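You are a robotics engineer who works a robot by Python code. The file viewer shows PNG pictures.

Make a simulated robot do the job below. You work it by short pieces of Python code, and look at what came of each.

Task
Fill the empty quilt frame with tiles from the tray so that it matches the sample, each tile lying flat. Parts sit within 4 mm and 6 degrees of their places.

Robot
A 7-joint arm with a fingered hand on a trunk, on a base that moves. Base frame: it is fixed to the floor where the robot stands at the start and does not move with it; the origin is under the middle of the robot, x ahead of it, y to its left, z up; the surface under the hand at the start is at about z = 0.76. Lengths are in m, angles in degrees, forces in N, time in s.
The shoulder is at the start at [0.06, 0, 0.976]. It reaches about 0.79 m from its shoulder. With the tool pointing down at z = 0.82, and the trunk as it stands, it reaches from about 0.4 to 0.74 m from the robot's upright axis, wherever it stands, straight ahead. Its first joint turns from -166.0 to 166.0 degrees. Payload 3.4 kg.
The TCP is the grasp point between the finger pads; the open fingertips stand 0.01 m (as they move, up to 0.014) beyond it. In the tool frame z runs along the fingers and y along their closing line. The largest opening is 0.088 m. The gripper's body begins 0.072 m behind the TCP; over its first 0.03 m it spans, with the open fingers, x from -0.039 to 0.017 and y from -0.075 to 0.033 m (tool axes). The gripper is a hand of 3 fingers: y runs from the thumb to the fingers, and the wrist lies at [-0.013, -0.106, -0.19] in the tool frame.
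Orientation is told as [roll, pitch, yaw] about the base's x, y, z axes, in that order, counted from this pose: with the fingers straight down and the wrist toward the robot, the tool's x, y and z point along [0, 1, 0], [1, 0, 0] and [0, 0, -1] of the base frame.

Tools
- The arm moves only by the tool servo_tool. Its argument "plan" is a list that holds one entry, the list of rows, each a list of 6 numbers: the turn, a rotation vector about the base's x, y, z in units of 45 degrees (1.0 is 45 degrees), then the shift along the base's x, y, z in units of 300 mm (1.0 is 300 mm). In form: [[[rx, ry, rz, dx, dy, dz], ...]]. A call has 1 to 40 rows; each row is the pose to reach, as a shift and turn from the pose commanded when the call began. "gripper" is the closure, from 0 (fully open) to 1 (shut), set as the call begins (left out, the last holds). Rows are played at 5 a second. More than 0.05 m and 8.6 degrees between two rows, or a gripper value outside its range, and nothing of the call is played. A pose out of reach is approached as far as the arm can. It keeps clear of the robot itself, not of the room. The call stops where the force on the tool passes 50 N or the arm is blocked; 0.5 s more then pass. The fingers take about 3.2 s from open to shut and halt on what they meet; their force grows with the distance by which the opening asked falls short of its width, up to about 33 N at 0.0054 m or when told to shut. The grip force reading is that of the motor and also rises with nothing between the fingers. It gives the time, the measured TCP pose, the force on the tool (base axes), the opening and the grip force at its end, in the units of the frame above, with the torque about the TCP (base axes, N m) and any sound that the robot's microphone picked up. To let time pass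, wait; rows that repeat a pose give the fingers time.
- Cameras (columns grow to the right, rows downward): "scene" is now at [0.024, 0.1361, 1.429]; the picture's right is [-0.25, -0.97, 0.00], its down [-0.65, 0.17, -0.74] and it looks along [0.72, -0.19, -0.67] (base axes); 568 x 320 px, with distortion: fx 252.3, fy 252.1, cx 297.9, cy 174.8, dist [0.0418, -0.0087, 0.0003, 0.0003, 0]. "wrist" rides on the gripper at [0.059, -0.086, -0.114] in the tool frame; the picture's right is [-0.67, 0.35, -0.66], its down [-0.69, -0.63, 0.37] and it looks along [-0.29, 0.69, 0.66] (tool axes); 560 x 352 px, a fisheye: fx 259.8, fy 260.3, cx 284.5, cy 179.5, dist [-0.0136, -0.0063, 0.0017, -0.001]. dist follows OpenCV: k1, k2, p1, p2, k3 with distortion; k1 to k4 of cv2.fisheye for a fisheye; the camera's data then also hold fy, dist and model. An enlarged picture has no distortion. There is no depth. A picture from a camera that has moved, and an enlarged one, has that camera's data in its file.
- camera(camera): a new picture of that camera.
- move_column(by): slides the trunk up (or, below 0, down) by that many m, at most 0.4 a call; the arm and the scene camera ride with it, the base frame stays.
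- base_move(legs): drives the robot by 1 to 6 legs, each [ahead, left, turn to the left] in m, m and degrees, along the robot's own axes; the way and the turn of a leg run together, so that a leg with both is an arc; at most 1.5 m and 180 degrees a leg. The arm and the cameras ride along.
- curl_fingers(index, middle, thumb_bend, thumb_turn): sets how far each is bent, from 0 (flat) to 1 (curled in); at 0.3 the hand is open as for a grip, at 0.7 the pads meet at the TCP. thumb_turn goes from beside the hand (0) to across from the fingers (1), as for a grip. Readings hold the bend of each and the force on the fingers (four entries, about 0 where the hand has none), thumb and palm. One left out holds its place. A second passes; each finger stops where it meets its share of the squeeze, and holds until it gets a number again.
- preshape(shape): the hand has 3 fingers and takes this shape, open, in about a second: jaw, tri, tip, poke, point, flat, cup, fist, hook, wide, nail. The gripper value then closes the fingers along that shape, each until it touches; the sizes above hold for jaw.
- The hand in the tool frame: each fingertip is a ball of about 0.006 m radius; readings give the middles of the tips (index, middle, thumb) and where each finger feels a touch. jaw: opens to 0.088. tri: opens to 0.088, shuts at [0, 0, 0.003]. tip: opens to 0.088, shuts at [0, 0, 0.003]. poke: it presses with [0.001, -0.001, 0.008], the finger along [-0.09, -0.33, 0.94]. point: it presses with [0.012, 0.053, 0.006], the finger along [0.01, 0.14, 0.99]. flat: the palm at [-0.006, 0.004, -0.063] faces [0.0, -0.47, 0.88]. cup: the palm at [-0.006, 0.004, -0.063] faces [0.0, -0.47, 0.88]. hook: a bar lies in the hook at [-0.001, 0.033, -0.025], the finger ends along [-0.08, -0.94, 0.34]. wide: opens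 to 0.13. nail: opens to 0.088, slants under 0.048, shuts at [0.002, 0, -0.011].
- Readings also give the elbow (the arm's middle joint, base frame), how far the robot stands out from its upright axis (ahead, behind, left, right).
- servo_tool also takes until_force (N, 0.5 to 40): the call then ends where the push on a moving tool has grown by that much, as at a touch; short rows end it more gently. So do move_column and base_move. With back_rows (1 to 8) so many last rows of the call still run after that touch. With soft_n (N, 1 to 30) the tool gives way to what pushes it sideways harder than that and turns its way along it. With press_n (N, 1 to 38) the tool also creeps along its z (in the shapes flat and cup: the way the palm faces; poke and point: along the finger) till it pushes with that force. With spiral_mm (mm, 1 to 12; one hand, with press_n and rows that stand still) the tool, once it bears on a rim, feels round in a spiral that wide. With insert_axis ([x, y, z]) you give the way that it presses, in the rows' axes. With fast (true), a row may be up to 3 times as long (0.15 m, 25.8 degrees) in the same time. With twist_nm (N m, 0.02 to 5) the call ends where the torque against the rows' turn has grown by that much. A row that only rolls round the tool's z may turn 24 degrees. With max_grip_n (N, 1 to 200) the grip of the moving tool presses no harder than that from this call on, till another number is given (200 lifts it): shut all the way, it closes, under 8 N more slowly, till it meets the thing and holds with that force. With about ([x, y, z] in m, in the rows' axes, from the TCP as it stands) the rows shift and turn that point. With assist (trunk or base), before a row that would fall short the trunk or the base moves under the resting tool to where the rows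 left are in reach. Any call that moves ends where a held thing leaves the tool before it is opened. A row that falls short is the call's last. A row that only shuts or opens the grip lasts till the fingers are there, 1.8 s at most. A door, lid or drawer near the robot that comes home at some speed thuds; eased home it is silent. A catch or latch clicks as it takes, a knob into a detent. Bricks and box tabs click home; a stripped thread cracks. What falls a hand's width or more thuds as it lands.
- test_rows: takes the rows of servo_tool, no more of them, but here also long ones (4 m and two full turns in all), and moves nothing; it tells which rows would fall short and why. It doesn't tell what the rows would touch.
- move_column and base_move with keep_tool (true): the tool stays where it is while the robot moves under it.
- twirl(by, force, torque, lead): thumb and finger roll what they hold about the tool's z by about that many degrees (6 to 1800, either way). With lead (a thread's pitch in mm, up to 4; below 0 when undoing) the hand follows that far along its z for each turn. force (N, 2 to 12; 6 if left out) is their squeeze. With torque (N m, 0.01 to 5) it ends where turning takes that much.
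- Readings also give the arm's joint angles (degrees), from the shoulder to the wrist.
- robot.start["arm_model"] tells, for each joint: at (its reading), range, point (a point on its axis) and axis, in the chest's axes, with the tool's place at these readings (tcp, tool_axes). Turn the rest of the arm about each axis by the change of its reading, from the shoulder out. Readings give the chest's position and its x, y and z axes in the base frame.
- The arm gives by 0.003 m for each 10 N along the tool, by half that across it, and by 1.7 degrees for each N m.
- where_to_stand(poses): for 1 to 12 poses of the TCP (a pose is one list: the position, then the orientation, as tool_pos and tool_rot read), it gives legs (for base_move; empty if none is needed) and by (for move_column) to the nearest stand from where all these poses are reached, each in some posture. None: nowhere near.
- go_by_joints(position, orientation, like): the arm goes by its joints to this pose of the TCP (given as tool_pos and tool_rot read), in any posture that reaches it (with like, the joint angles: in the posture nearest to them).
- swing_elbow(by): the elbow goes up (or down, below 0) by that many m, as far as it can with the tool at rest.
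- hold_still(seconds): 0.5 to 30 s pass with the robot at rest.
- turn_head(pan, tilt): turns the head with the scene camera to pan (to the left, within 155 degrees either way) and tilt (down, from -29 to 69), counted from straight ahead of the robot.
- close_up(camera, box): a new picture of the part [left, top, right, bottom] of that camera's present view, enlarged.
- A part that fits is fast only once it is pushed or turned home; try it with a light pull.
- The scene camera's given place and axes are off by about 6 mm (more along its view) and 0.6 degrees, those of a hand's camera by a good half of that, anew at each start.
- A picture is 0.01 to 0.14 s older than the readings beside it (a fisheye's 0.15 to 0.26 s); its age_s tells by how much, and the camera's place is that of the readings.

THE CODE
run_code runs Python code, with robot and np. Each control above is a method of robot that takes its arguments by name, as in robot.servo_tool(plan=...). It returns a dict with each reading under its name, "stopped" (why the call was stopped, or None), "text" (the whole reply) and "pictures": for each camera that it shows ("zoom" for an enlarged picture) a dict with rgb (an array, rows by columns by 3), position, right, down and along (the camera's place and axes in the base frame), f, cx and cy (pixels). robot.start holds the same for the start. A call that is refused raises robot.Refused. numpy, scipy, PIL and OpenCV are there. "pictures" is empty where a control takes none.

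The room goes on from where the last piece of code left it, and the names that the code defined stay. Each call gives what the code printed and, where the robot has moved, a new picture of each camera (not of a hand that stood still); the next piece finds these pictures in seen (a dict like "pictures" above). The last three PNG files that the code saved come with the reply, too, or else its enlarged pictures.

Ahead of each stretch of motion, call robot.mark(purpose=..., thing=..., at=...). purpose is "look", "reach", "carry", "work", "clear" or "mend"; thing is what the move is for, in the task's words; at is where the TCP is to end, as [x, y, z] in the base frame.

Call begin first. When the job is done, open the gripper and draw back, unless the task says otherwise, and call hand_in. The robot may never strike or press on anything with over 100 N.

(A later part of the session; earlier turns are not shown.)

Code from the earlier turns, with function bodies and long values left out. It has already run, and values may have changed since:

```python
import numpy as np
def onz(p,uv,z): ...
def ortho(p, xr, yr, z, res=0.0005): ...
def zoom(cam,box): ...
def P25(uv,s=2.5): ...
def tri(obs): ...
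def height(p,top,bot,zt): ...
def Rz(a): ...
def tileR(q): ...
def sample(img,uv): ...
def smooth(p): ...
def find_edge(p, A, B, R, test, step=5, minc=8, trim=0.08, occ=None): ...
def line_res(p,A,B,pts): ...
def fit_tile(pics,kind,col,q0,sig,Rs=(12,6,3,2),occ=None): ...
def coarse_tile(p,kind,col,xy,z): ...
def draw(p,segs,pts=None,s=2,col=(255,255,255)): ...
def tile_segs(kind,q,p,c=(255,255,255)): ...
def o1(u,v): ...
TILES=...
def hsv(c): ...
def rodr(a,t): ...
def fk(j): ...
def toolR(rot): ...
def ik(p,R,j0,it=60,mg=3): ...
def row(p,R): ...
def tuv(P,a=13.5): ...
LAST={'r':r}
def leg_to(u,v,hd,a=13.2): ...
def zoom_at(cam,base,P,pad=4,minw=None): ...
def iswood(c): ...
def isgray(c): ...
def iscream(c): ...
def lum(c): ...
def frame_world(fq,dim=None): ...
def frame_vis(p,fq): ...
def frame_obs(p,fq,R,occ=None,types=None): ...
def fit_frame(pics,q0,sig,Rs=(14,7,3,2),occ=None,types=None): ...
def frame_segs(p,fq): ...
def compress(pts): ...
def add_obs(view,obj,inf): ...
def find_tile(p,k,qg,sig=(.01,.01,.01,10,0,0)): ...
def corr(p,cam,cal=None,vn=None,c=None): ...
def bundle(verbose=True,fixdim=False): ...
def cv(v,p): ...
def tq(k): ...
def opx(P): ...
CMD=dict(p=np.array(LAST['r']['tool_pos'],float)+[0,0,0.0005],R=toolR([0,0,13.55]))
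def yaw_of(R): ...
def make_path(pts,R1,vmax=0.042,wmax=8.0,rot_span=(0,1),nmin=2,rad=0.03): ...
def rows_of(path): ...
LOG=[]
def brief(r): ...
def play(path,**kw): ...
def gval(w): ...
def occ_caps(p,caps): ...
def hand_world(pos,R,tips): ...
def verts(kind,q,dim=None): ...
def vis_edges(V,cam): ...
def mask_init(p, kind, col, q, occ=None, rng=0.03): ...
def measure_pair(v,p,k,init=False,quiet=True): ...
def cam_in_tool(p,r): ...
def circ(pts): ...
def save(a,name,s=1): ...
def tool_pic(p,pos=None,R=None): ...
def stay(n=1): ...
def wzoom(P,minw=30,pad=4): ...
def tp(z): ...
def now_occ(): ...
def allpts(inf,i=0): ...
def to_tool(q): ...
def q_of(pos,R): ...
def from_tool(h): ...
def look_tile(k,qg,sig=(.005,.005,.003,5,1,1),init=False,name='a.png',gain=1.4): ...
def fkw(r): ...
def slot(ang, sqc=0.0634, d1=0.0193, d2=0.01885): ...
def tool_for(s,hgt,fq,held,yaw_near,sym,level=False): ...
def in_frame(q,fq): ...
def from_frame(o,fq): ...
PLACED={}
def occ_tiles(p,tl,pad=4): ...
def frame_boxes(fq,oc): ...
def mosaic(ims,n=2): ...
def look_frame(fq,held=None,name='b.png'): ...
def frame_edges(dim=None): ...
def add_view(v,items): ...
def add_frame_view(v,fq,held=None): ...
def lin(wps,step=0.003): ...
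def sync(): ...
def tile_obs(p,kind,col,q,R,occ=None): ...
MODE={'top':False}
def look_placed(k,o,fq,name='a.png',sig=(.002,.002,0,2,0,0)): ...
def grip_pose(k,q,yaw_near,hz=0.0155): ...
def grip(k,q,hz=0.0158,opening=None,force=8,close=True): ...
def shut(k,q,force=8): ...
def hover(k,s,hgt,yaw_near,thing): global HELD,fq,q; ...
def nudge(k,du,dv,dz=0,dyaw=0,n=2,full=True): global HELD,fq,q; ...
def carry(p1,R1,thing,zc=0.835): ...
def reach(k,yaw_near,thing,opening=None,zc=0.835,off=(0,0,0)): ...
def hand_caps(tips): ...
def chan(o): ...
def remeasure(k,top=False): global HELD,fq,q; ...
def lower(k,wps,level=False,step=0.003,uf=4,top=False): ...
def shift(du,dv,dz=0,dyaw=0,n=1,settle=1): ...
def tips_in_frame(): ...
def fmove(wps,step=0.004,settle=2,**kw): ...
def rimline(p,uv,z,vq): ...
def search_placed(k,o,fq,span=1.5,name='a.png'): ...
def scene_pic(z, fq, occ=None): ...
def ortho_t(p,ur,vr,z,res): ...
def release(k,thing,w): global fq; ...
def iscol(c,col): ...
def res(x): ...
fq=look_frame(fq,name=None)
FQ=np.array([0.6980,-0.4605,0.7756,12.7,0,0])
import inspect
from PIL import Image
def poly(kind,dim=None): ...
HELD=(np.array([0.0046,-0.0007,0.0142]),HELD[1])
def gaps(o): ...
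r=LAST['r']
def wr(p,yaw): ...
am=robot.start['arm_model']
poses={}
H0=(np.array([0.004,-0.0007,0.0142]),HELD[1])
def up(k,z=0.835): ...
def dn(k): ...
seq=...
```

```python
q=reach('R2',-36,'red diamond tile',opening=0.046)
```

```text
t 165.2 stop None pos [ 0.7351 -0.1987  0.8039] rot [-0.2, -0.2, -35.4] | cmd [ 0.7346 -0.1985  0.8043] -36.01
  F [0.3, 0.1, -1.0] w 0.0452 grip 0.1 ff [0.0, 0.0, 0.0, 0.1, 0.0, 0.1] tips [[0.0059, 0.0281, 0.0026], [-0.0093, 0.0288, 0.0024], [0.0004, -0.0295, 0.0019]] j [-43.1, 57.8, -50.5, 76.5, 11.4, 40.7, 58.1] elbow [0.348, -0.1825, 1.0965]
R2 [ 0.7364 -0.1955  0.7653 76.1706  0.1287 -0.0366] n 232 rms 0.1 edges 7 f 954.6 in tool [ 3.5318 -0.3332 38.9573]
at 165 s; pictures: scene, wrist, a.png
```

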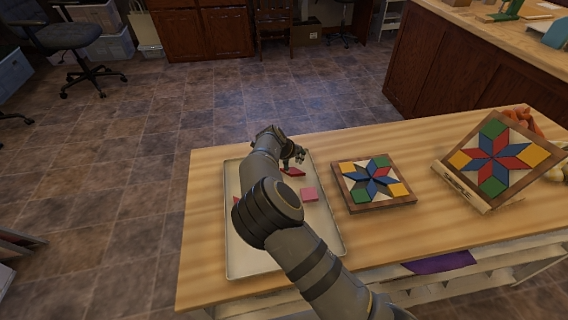

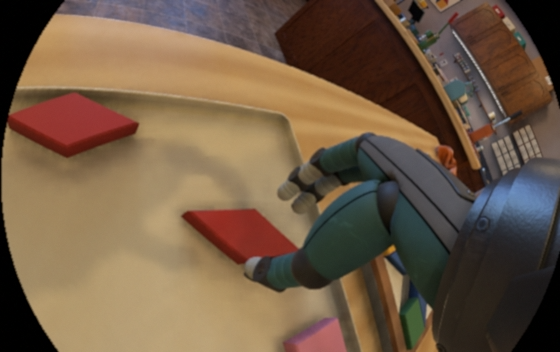

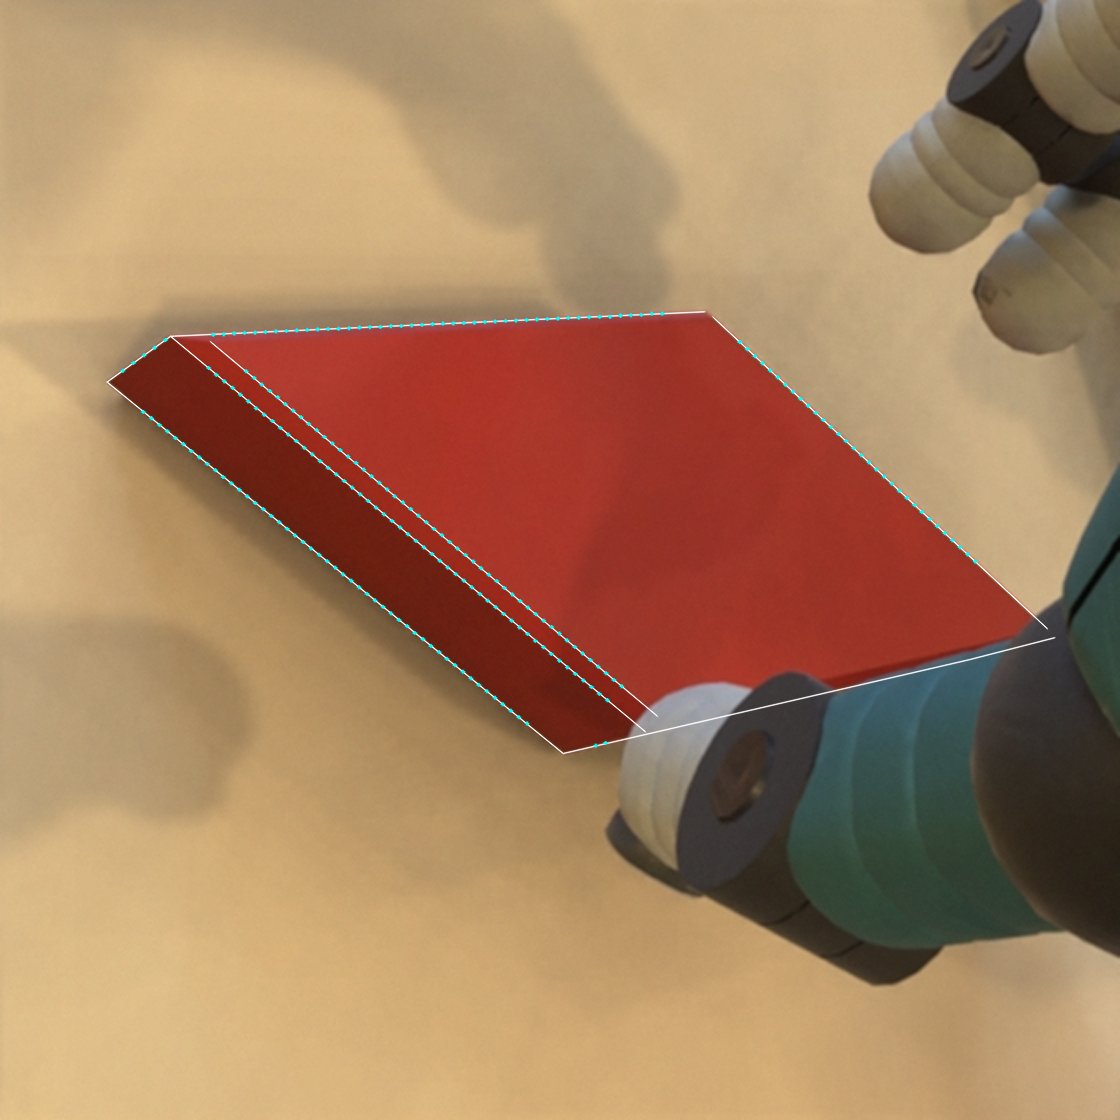

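```python
z1=zoom('scene',[325,140,425,225]); z2=zoom('scene',[435,100,560,215])
save(np.hstack([np.array(Image.fromarray(z1['rgb']).resize((800,680))),np.array(Image.fromarray(z2['rgb']).resize((740,680)))]),'b.png')
from scipy.optimize import minimize
def hole(ang,bias=0.25):
    s=slot(ang,d1=0.0184,d2=0.018)*[1000,1000,1]
    def f(x):
        g=gaps_raw(np.r_[x[0],x[1],0,x[2]]); v=np.array([val-(2*bias if k[:3] in('tri','rim') else 0) for k,val in g.items()])
        return np.log(np.exp(-4*v).sum())
    x=minimize(f,s,method='Nelder-Mead',options=dict(initial_simplex=s+np.r_[np.zeros((1,3)),np.eye(3)*0.4])).x
    print(ang,x,chan(np.r_[x[:2],0,x[2]]),gaps(np.r_[x[:2],0,x[2]])); return x*[.001,.001,1]
exec(inspect.getsource(gaps).replace('def gaps','def gaps_raw').replace(',2)',',8)'))
SH={a:hole(a) for a in (22.5,202.5,112.5)}
HELD=grip('R2',q,0.0145,opening=0.043)
```

```text
22.5 [43.5119 18.4333 22.1908] d1 18.43 d2 17.73 yaw err -0.31 {'B3': 2.88, 'B4': 1.45, 'Y1': 0.87, 'B1': 0.65, 'B2': 1.09, 'R4': 1.01, 'tri0': 1.15, 'rim': 2.02}
202.5 [-44.0409 -18.752  202.52  ] d1 18.75 d2 17.88 yaw err 0.02 {'Y2': 0.78, 'B3': 0.83, 'B4': 0.86, 'B2': 2.15, 'R4': 0.93, 'tri180': 1.24, 'rim': 1.59}
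112.5 [-18.3574  43.5139 112.4744] d1 18.36 d2 17.79 yaw err -0.03 {'G2': 0.6, 'B3': 1.65, 'B4': 0.81, 'B1': 0.8, 'B2': 2.58, 'R4': 0.74, 'tri90': 1.31, 'rim': 2.11}
t 166.5 stop None pos [ 0.737  -0.1976  0.7808] rot [-0.3, -0.1, -35.8] | cmd [ 0.7347 -0.1978  0.7798] -36.33
  F [-0.7, 0.7, 0.5] w 0.0424 grip 0.0 ff [0.1, 0.0, 0.0, 0.1, 0.0, 0.1] tips [[0.0055, 0.0267, 0.0034], [-0.0096, 0.0267, 0.0022], [-0.0001, -0.0282, 0.0018]] j [-42.5, 61.0, -49.5, 75.8, 12.1, 39.1, 59.9] elbow [0.3519, -0.178, 1.0861]
t 167.9 stop None pos [ 0.7368 -0.1979  0.7807] rot [-0.3, -0.1, -35.8] | cmd [ 0.7347 -0.1978  0.7798] -36.33
  F [0.0, -0.7, 0.3] w 0.031 grip 7.8 ff [4.5, 3.1, 0.1, 0.0, 7.6, 0.0] tips [[0.0058, 0.0216, 0.003], [-0.0083, 0.0224, 0.0035], [0.0003, -0.0228, 0.0007]] j [-42.5, 61.0, -49.5, 75.9, 12.1, 39.0, 59.9] elbow [0.3522, -0.1734, 1.0863]
  touch [[0.0055, 0.0177, 0.0028], [-0.0083, 0.0177, 0.0032], [0.0002, -0.018, 0.0028]]
R2 [ 0.7355 -0.1954  0.7657 75.9221 -0.3147  0.13  ] n 186 rms 0.13 edges 6 f 911.3 in tool [ 2.3207 -0.749  14.1645]
at 168 s; pictures: scene, wrist, b.png, a.png
```

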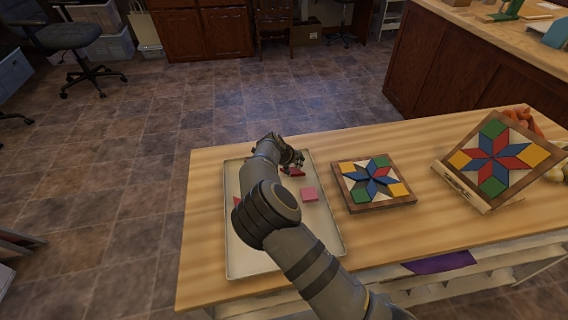

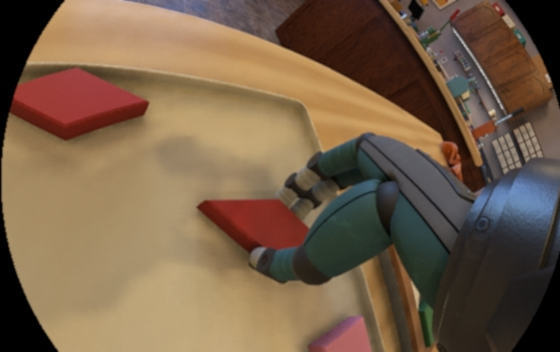

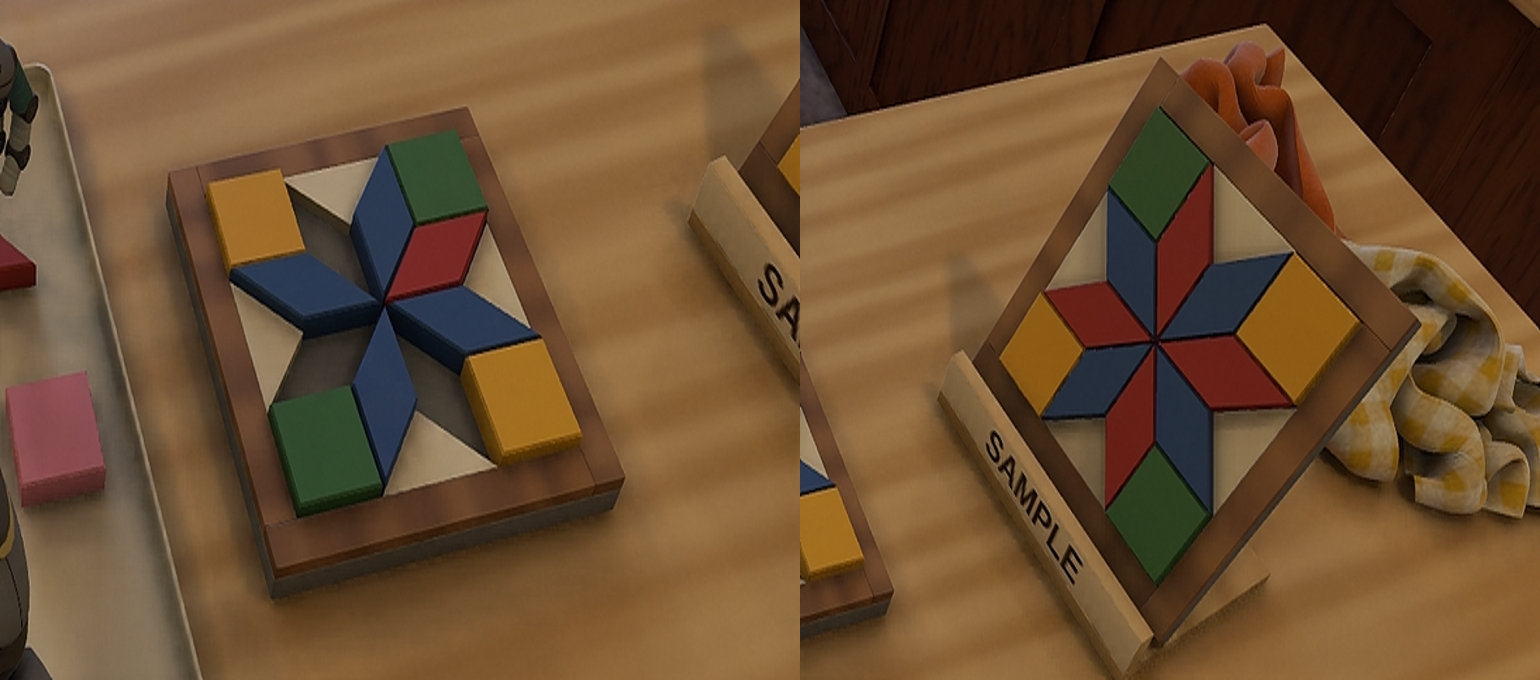

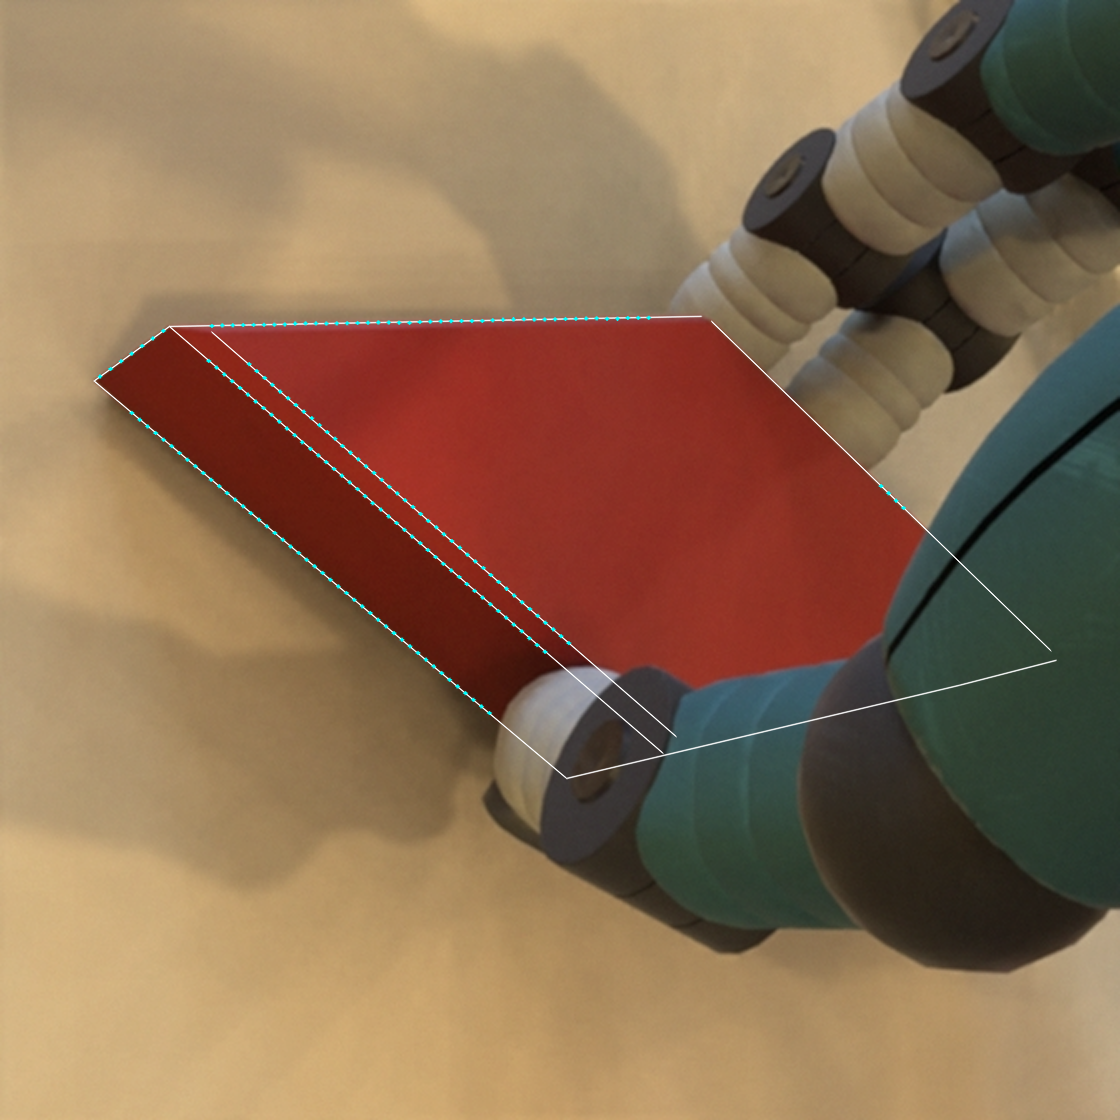

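```python
S=SH[22.5]
hover('R2',S,0.0215,-77,'red diamond tile')
print(tips_in_frame())
```

```text
t 170.9 stop None pos [ 0.7357 -0.4372  0.8119] rot [0.0, 0.1, -76.6] | cmd [ 0.7343 -0.4342  0.8113] -77.36
  F [0.4, 0.2, -0.3] w 0.0305 grip 8.4 ff [4.5, 3.1, 0.0, 0.0, 7.6, 0.0] tips [[0.0063, 0.0206, 0.0042], [-0.0083, 0.0224, 0.0035], [0.0004, -0.0229, 0.0026]] j [-22.4, 62.9, -58.6, 72.8, 16.5, 54.1, 70.8] elbow [0.41, -0.2456, 1.0781]
  touch [[0.0062, 0.018, 0.0049], [-0.0089, 0.018, 0.0032], [-0.0001, -0.0189, 0.0029]]
R2 [ 0.7366 -0.4322  0.7977 35.054   0.1311 -0.2491] n 146 rms 0.14 edges 5 f 910.5 in tool [ 2.7325 -1.4467 13.5543]
frame [ 0.6989 -0.4589  0.7753 12.6517 -0.4623  0.2333] n 401 rms 0.52
tile in frame [42.5932 17.6349 22.8282 22.4016  0.4734 -0.6007] aim [43.5119 18.4333 22.1908]
[[46.1028 -4.4774 32.0486]
 [31.4987 -6.2788 32.6522]
 [40.202  39.0118 33.9184]]
at 171 s; pictures: scene, wrist, a.png, b.png
```

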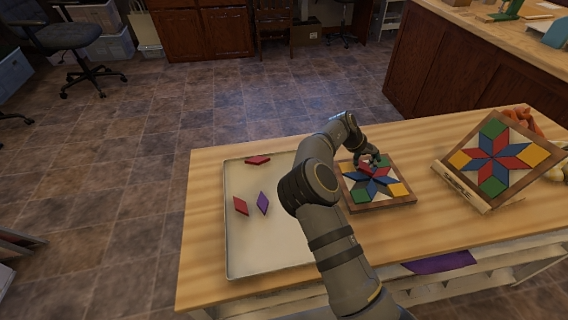

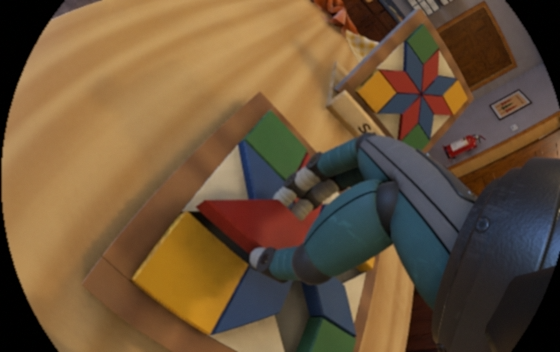

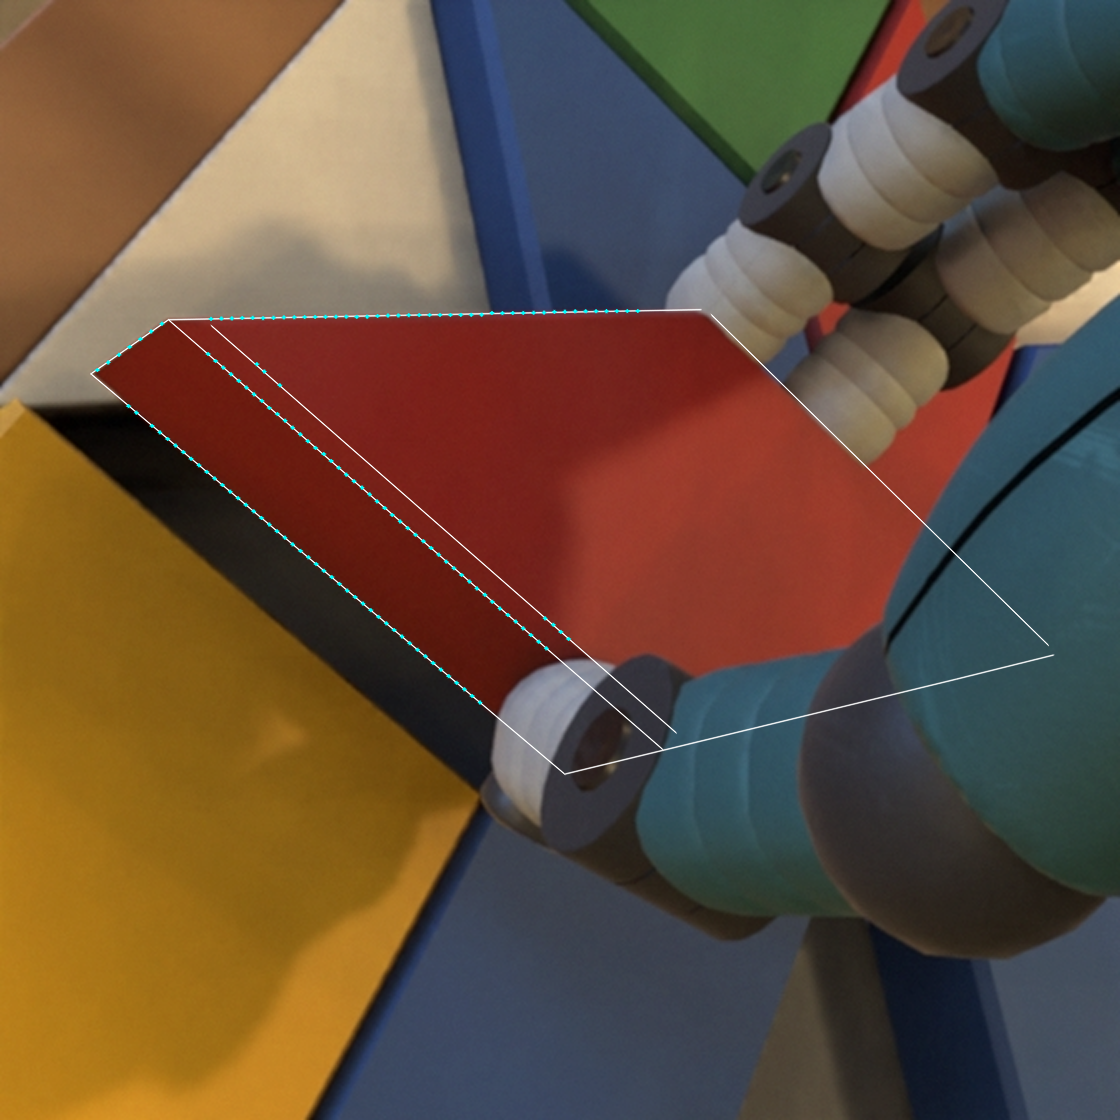

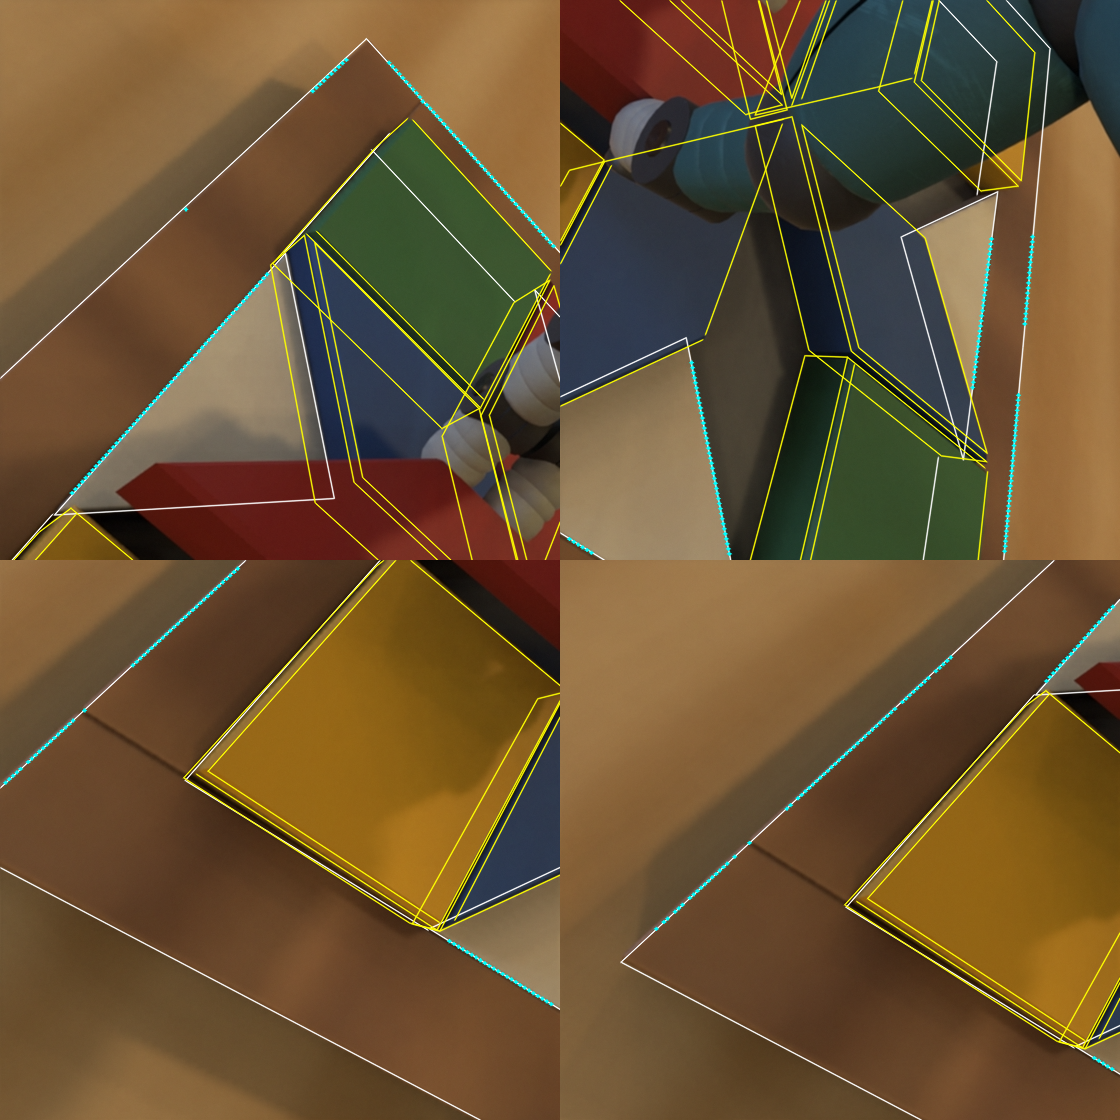

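```python
def remeasure(k,top=False):
    global fq,q,HELD
    kind,col,_=TILES[k]; q0=from_tool(HELD)
    fq=look_frame(fq,(kind,q0),name=None)
    z=wzoom(verts(kind,q0),pad=14); p=tp(z); MODE['top']=top
    sg=(.0002,.001) if abs(np.cos(np.radians(yaw_of(CMD['R']))))>0.7 else (.001,.0002)
    try: q,inf=fit_tile([p],kind,col,q0,sg+(.0002,1.5,1,1),Rs=(8,6,4,3,2),occ=now_occ())
    finally: MODE['top']=False
    HELD=to_tool(q); o=in_frame(q,fq)
    save(draw(dict(p,rgb=np.clip(p['rgb']*1.5,0,255).astype(np.uint8)),tile_segs(kind,q,p)+[sg for kk,oo in PLACED.items() for sg in tile_segs(TILES[kk][0],from_frame(oo,fq),p,(255,255,0))]+frame_segs(p,fq),allpts(inf)),'a.png')
    print('tile in frame',o,chan(o) if kind=='di' else '','n',inf['n'],'rms %.2f'%inf['rms'],'in tool',HELD[0]*1000); print('  gaps',gaps(o))
    return o
HELD=(np.array([0.00236,-0.00072,0.0147]),HELD[1])
o=remeasure('R2')
for k in ('Y1','B1','B2'): look_placed(k,PLACED[k],fq,name=None); print('   was',PLACED[k])
z1=zoom('scene',[340,145,400,195]); save(z1['rgb'],'b.png')
```

```text
frame [ 0.6988 -0.4589  0.7753 12.6522 -0.4632  0.2136] n 445 rms 0.51
tile in frame [42.5178 17.0339 21.6001 22.4518  0.7903 -0.6421] d1 17.03 d2 18.02 yaw err -0.05 n 136 rms 0.16 in tool [ 2.6276 -0.8575 14.7486]
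  gaps {'B3': 1.28, 'B4': 1.23, 'Y1': 2.09, 'B1': 0.92, 'B2': -0.49, 'R4': -0.59, 'tri0': 1.06, 'rim': 3.09}
Y1 lies at [63.0542 62.6703  1.197  -1.1709 -0.      0.    ] n 178 rms 0.37 edges 4
   was [63.08 63.08  1.2  -0.85  0.    0.  ]
B1 lies at [18.7503 45.4382  1.1979 66.9621 -0.      0.    ] n 148 rms 0.28 edges 4
   was [18.84 45.66  1.2  67.    0.    0.  ]
B2 lies at [ 45.3648 -19.0553   1.1968 156.838   -0.       0.    ] n 88 rms 0.16 edges 2
   was [ 45.6  -18.78   1.2  157.1    0.     0.  ]
at 171 s; pictures: a.png, b.png
```

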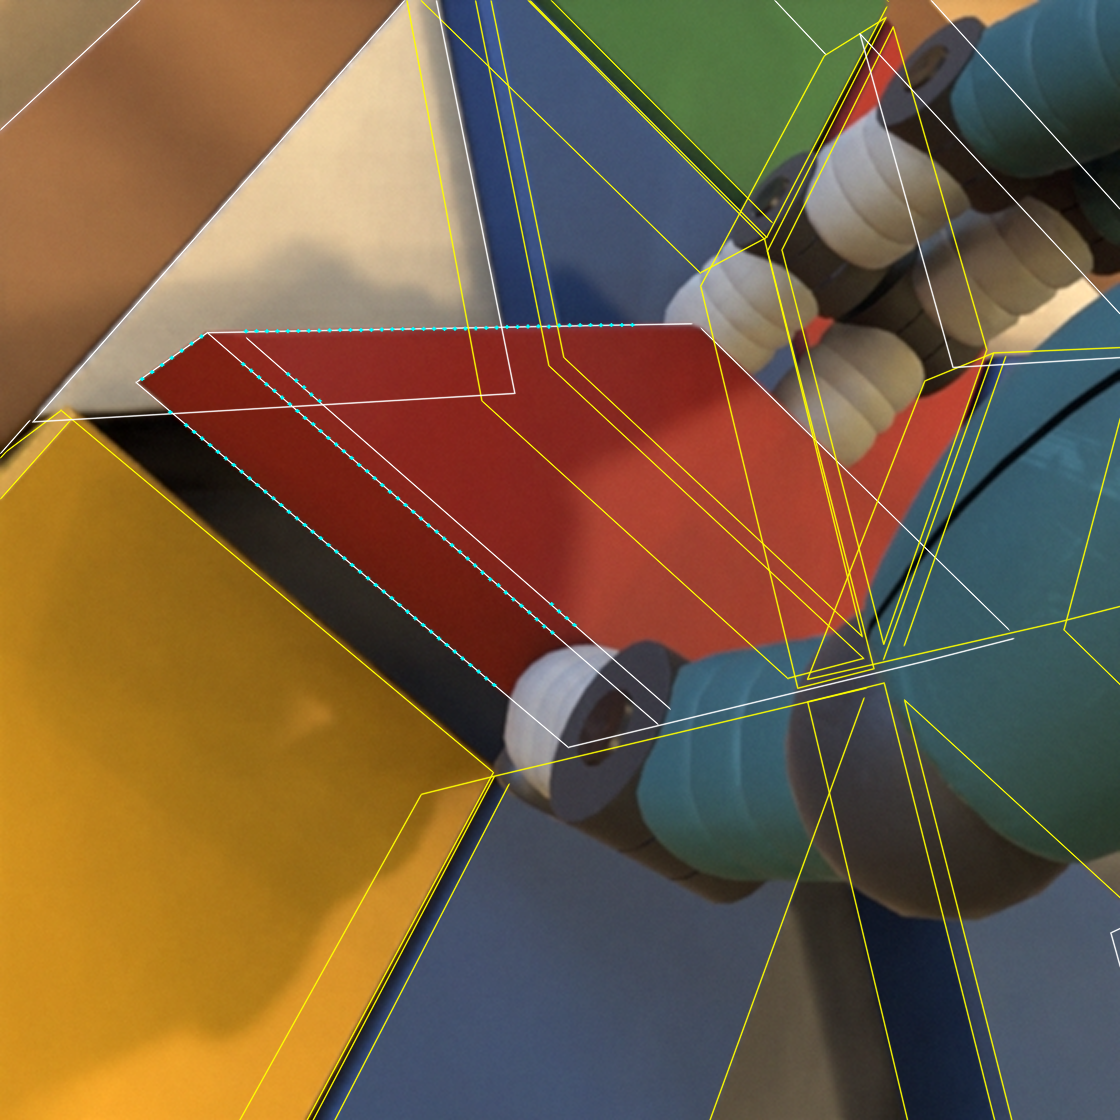

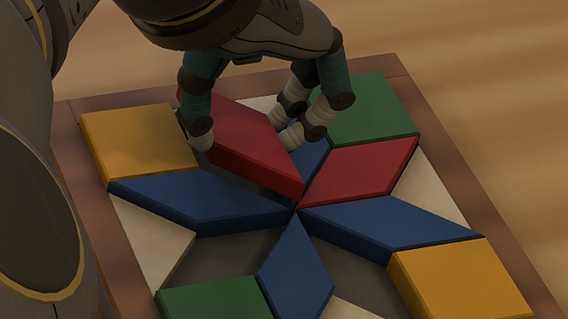

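```python
S=SH[22.5]+[-0.0001,-0.0003,-0.1]
o=lower('R2',[(S,0.018),(S,0.0146)],uf=3)
print(tips_in_frame())
```

```text
t 172.3 stop None pos [ 0.7376 -0.4334  0.8066] rot [0.1, 0.0, -77.2] | cmd [ 0.7349 -0.433   0.8043] -77.72
  F [0.1, 0.3, 0.0] w 0.0305 grip 8.0 ff [4.5, 3.2, 0.0, 0.0, 7.6, 0.1] tips [[0.0063, 0.0206, 0.0042], [-0.0083, 0.0224, 0.0035], [0.0004, -0.0229, 0.0026]] j [-22.2, 64.0, -58.3, 72.1, 16.7, 54.2, 71.8] elbow [0.4136, -0.2429, 1.075]
  touch [[0.0051, 0.0177, 0.0041], [-0.0087, 0.0185, 0.0036], [-0.0001, -0.0179, 0.0026]] mean F [-0.18, 0.25, -0.13]
frame [ 0.6983 -0.4604  0.775  12.7293 -0.4232  0.234 ] n 365 rms 0.5
tile in frame [44.5245 20.3345 15.8829 22.1334  1.4967 -0.8486] d1 20.33 d2 17.10 yaw err -0.37 n 132 rms 0.37 in tool [ 2.9034 -1.772  13.7695]
  gaps {'Y1': -1.0, 'B1': 0.01, 'R4': 2.96, 'tri0': 1.74, 'rim': 0.99}
[[47.6933 -2.1231 25.3289]
 [33.076  -3.8134 25.9363]
 [42.1228 41.4107 27.1722]]
at 172 s; pictures: scene, wrist, a.png
```

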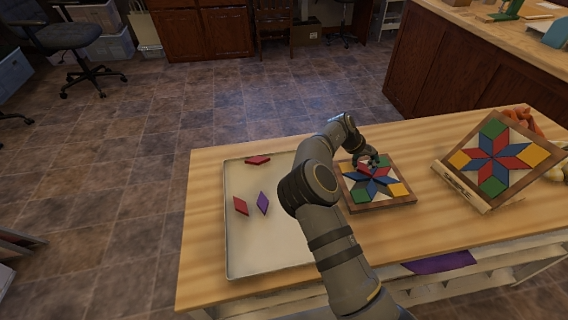

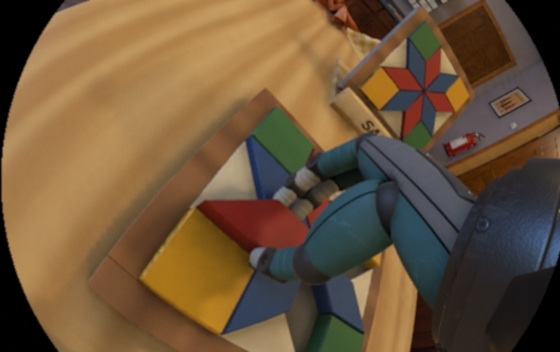

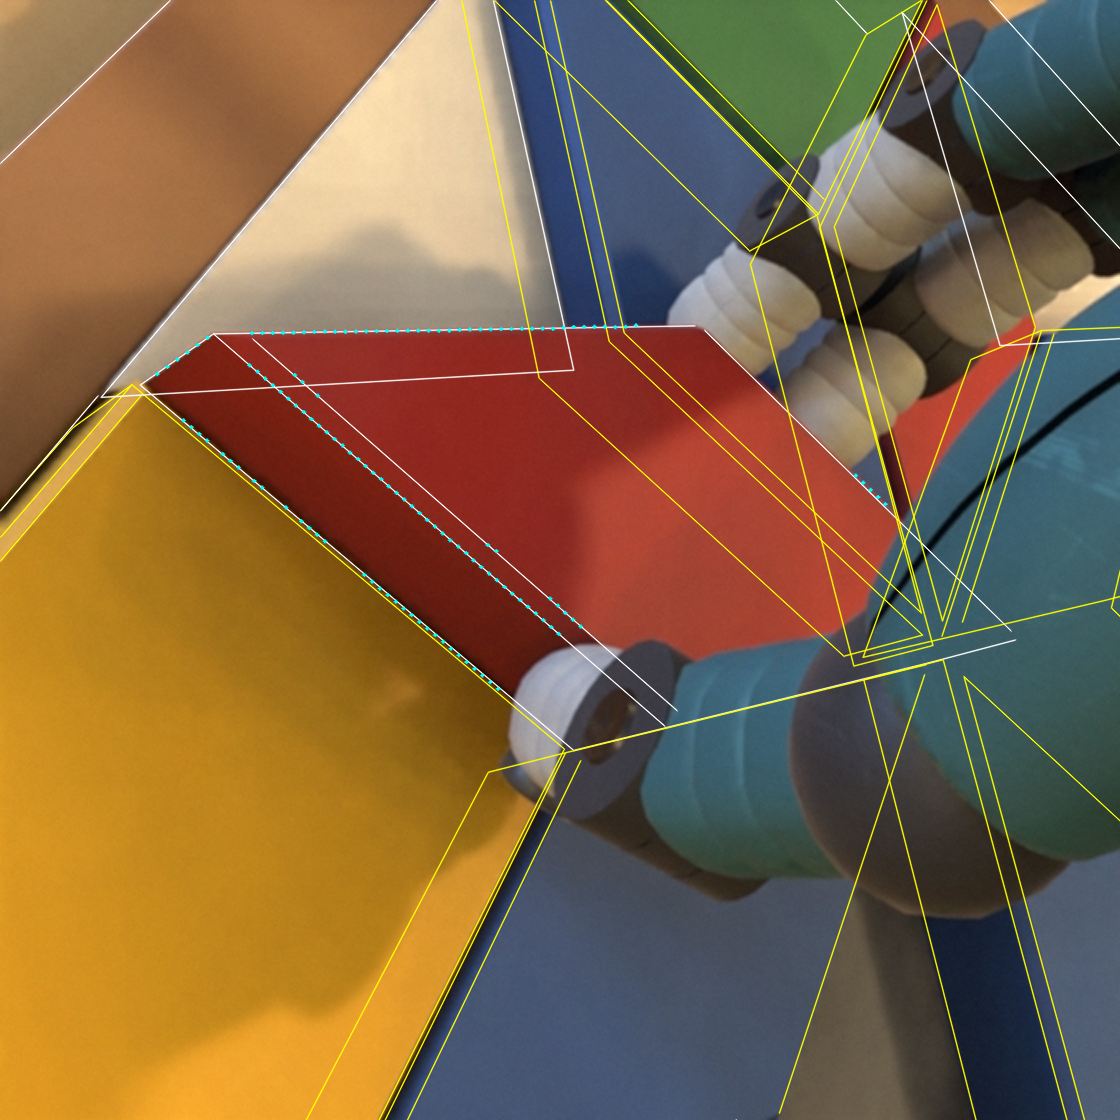

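```python
qq=from_tool(HELD); qq[4:]=0; HELD=(np.array([0.0026,-0.0008,0.0147]),to_tool(qq)[1])
o=remeasure('R2',top=True)
for k in ('Y1','B1','B2'): look_placed(k,PLACED[k],fq,name=None); print('   was',PLACED[k])
z1=zoom('scene',[340,145,400,195]); save(np.array(Image.fromarray(z1['rgb']).resize((1136,640),Image.LANCZOS)),'b.png')
```

```text
frame [ 0.6984 -0.4604  0.775  12.7348 -0.4284  0.2393] n 372 rms 0.51
tile in frame [44.0299 19.3461 15.0227 21.8148  0.3545 -0.3322] d1 19.35 d2 17.45 yaw err -0.69 n 92 rms 0.16 in tool [ 2.4255 -0.7763 14.6263]
  gaps {'B4': 2.59, 'Y1': 0.23, 'B1': 0.25, 'B2': 2.04, 'R4': 2.21, 'tri0': 1.15, 'rim': 1.39}
Y1 lies at [63.0194 62.6651  1.197  -1.1474 -0.     -0.    ] n 177 rms 0.27 edges 4
   was [63.08 63.08  1.2  -0.85  0.    0.  ]
B1 lies at [18.7009 45.4395  1.1978 66.9515 -0.     -0.    ] n 152 rms 0.35 edges 4
   was [18.84 45.66  1.2  67.    0.    0.  ]
B2 lies at [ 45.3575 -19.0914   1.1966 156.8518  -0.      -0.    ] n 92 rms 0.15 edges 3
   was [ 45.6  -18.78   1.2  157.1    0.     0.  ]
at 172 s; pictures: a.png, b.png
```

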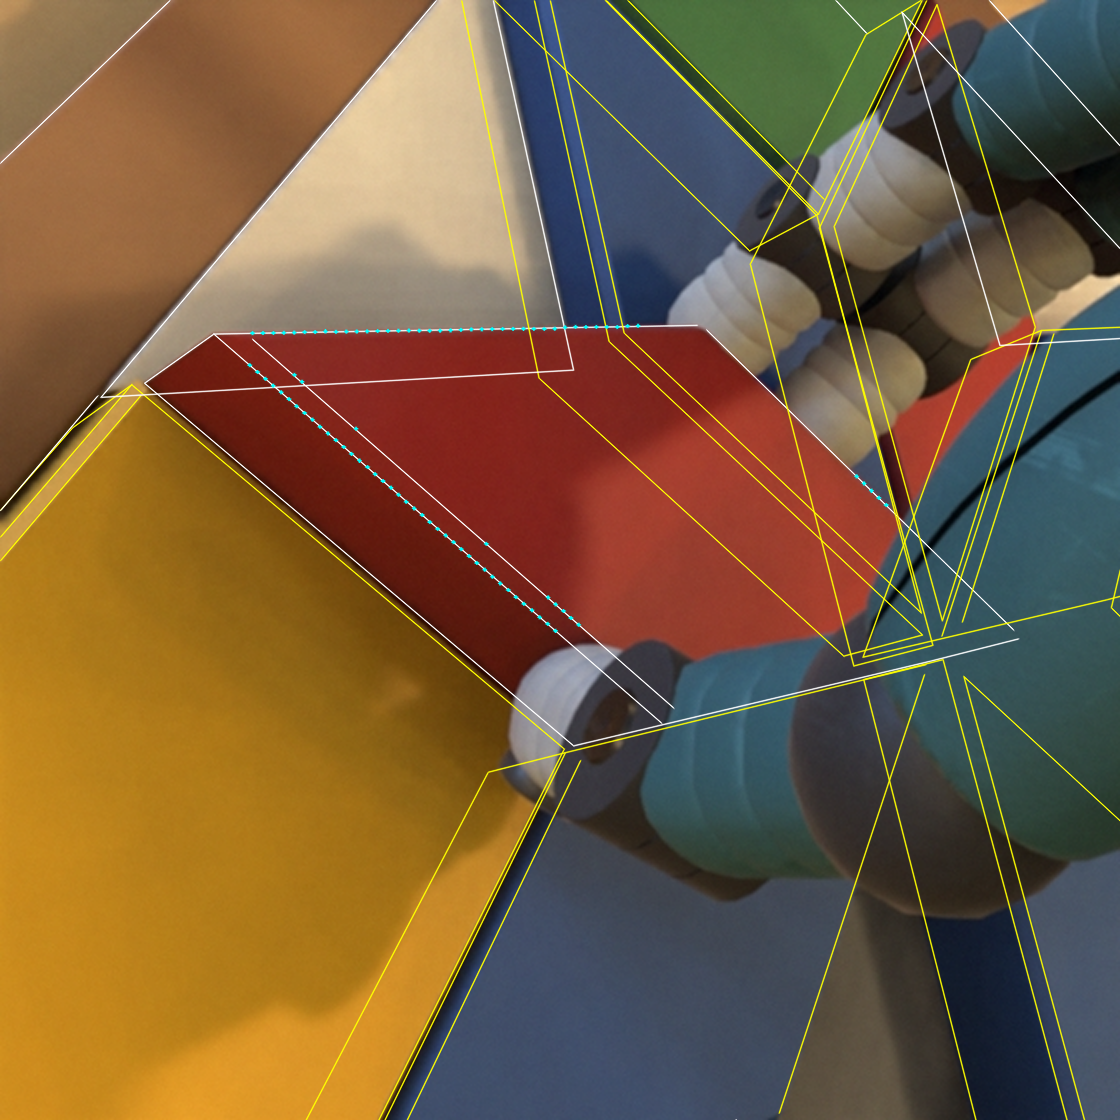

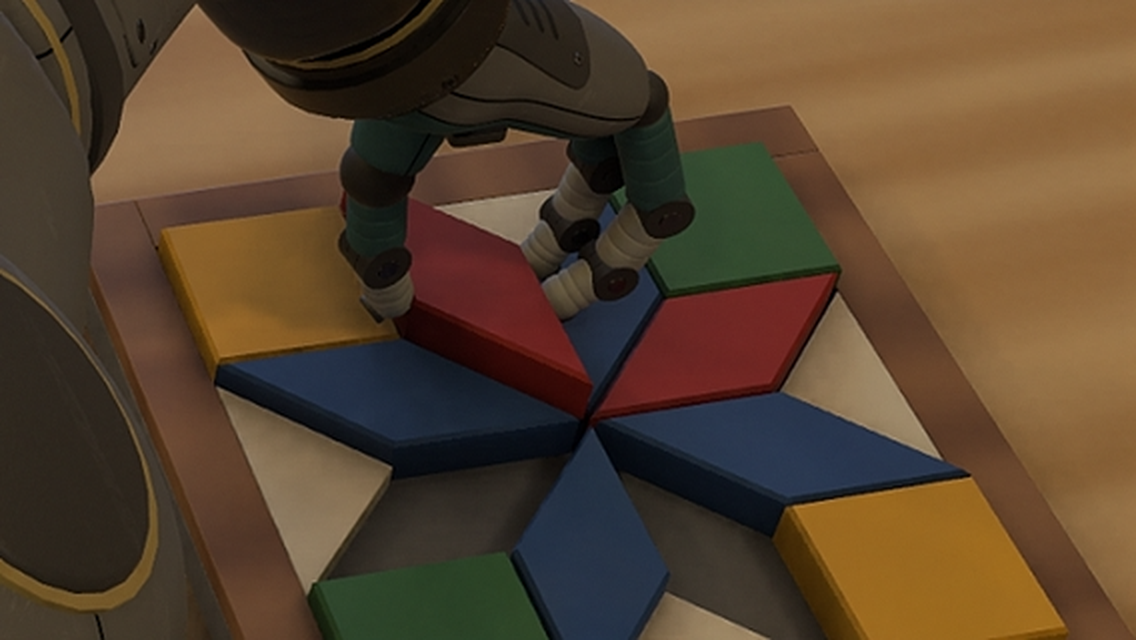

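```python
S=np.array([0.0435,0.01835,22.05])
o=lower('R2',[(S,0.0144),(S,0.0120)],uf=2.5,top=True)
print(tips_in_frame())
```

```text
t 173.3 stop None pos [ 0.7375 -0.4344  0.8026] rot [0.1, 0.0, -77.2] | cmd [ 0.7346 -0.4341  0.8012] -77.48
  F [-0.1, 0.1, 0.0] w 0.0305 grip 7.9 ff [4.5, 3.1, 0.1, 0.0, 7.5, 0.0] tips [[0.0063, 0.0206, 0.0042], [-0.0083, 0.0224, 0.0035], [0.0004, -0.0229, 0.0026]] j [-22.2, 64.2, -58.2, 72.4, 16.8, 53.7, 71.8] elbow [0.4143, -0.2443, 1.0729]
  touch [[0.0064, 0.0172, 0.0035], [-0.0095, 0.0184, 0.0029], [0.0, -0.0183, 0.0025]] mean F [-0.33, -0.38, -0.3]
frame [ 0.6987 -0.4601  0.7753 12.9625 -0.4318  0.2386] n 357 rms 0.54
tile in frame [43.1968 18.0018 11.6898 21.7394  0.3586 -0.2381] d1 18.00 d2 17.82 yaw err -0.76 n 103 rms 0.19 in tool [ 2.4097 -0.7968 14.6101]
  gaps {'B3': 2.79, 'B4': 1.07, 'Y1': 1.65, 'B1': 0.57, 'B2': 0.68, 'R4': 0.91, 'tri0': 0.73, 'rim': 2.2}
[[46.8618 -3.4908 21.9836]
 [32.2446 -5.1819 22.5888]
 [41.2889 40.0425 23.8307]]
at 173 s; pictures: scene, wrist, a.png
```

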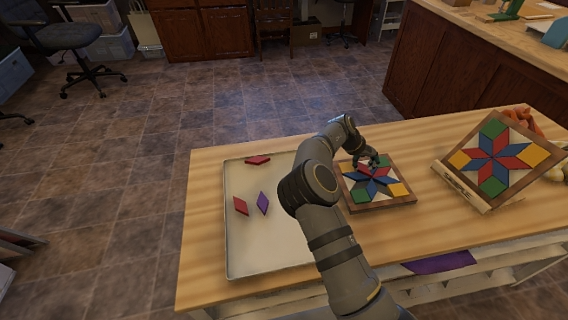

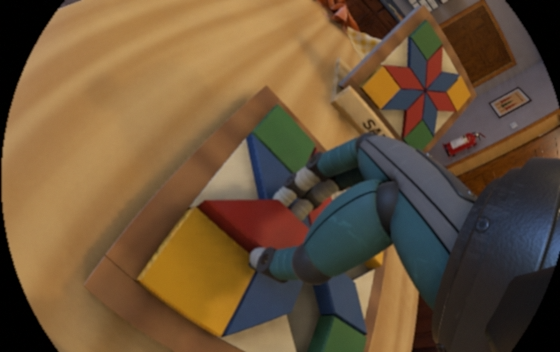

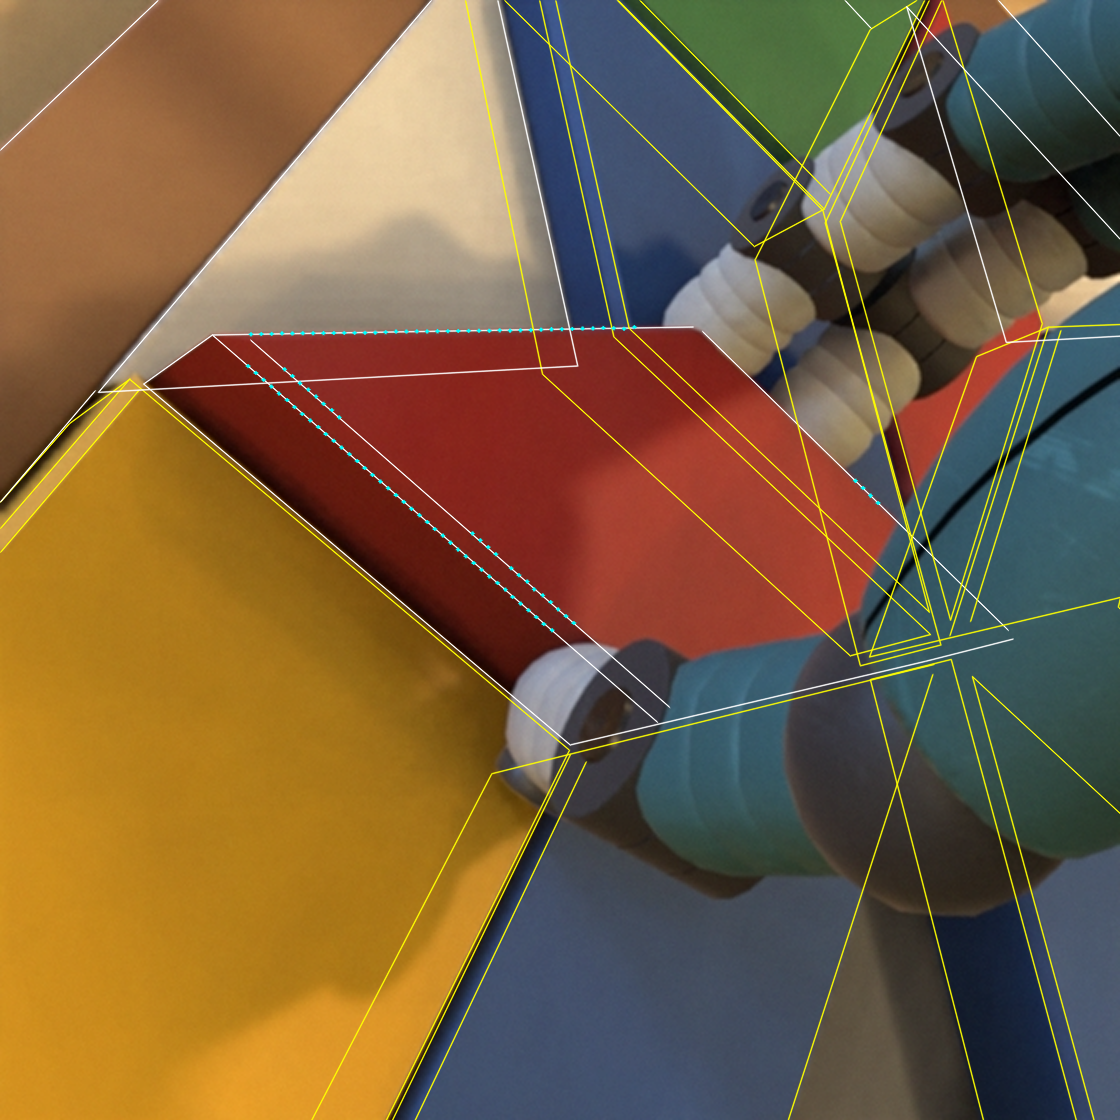

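```python
release('R2','red diamond tile',0.042)
z1=zoom('scene',[340,145,400,195]); save(np.array(Image.fromarray(z1['rgb']).resize((1136,640),Image.LANCZOS)),'b.png')
```

```text
t 174.5 stop None pos [ 0.7375 -0.4344  0.8027] rot [0.1, 0.0, -77.2] | cmd [ 0.7346 -0.4341  0.8012] -77.48
  F [0.2, 0.0, 0.3] w 0.041 grip 0.1 ff [0.1, 0.0, 0.1, 0.1, 0.0, 0.1] tips [[0.0049, 0.0275, 0.0044], [-0.0088, 0.0262, 0.0039], [0.0003, -0.0285, 0.0037]] j [-22.2, 64.2, -58.2, 72.4, 16.8, 53.7, 71.8] elbow [0.4143, -0.2443, 1.0729]
frame [ 0.6987 -0.4601  0.7752 12.9426 -0.4094  0.2379] n 364 rms 0.51
R2 lies at [43.0477 17.8301  1.2038 22.0236  0.     -0.    ] d1 17.83 d2 17.83 yaw err -0.48 n 167 rms 0.15 edges 4
R2 lies at [43.2311 18.1724  1.6535 22.1511  0.2206 -0.272 ] n 167 rms 0.13 edges 4
[[ 45.3202 -10.3803  21.8706]
 [ 31.6275  -8.9819  22.3017]
 [ 41.1296  45.647   22.885 ]]
at 175 s; pictures: scene, wrist, a.png, b.png
```

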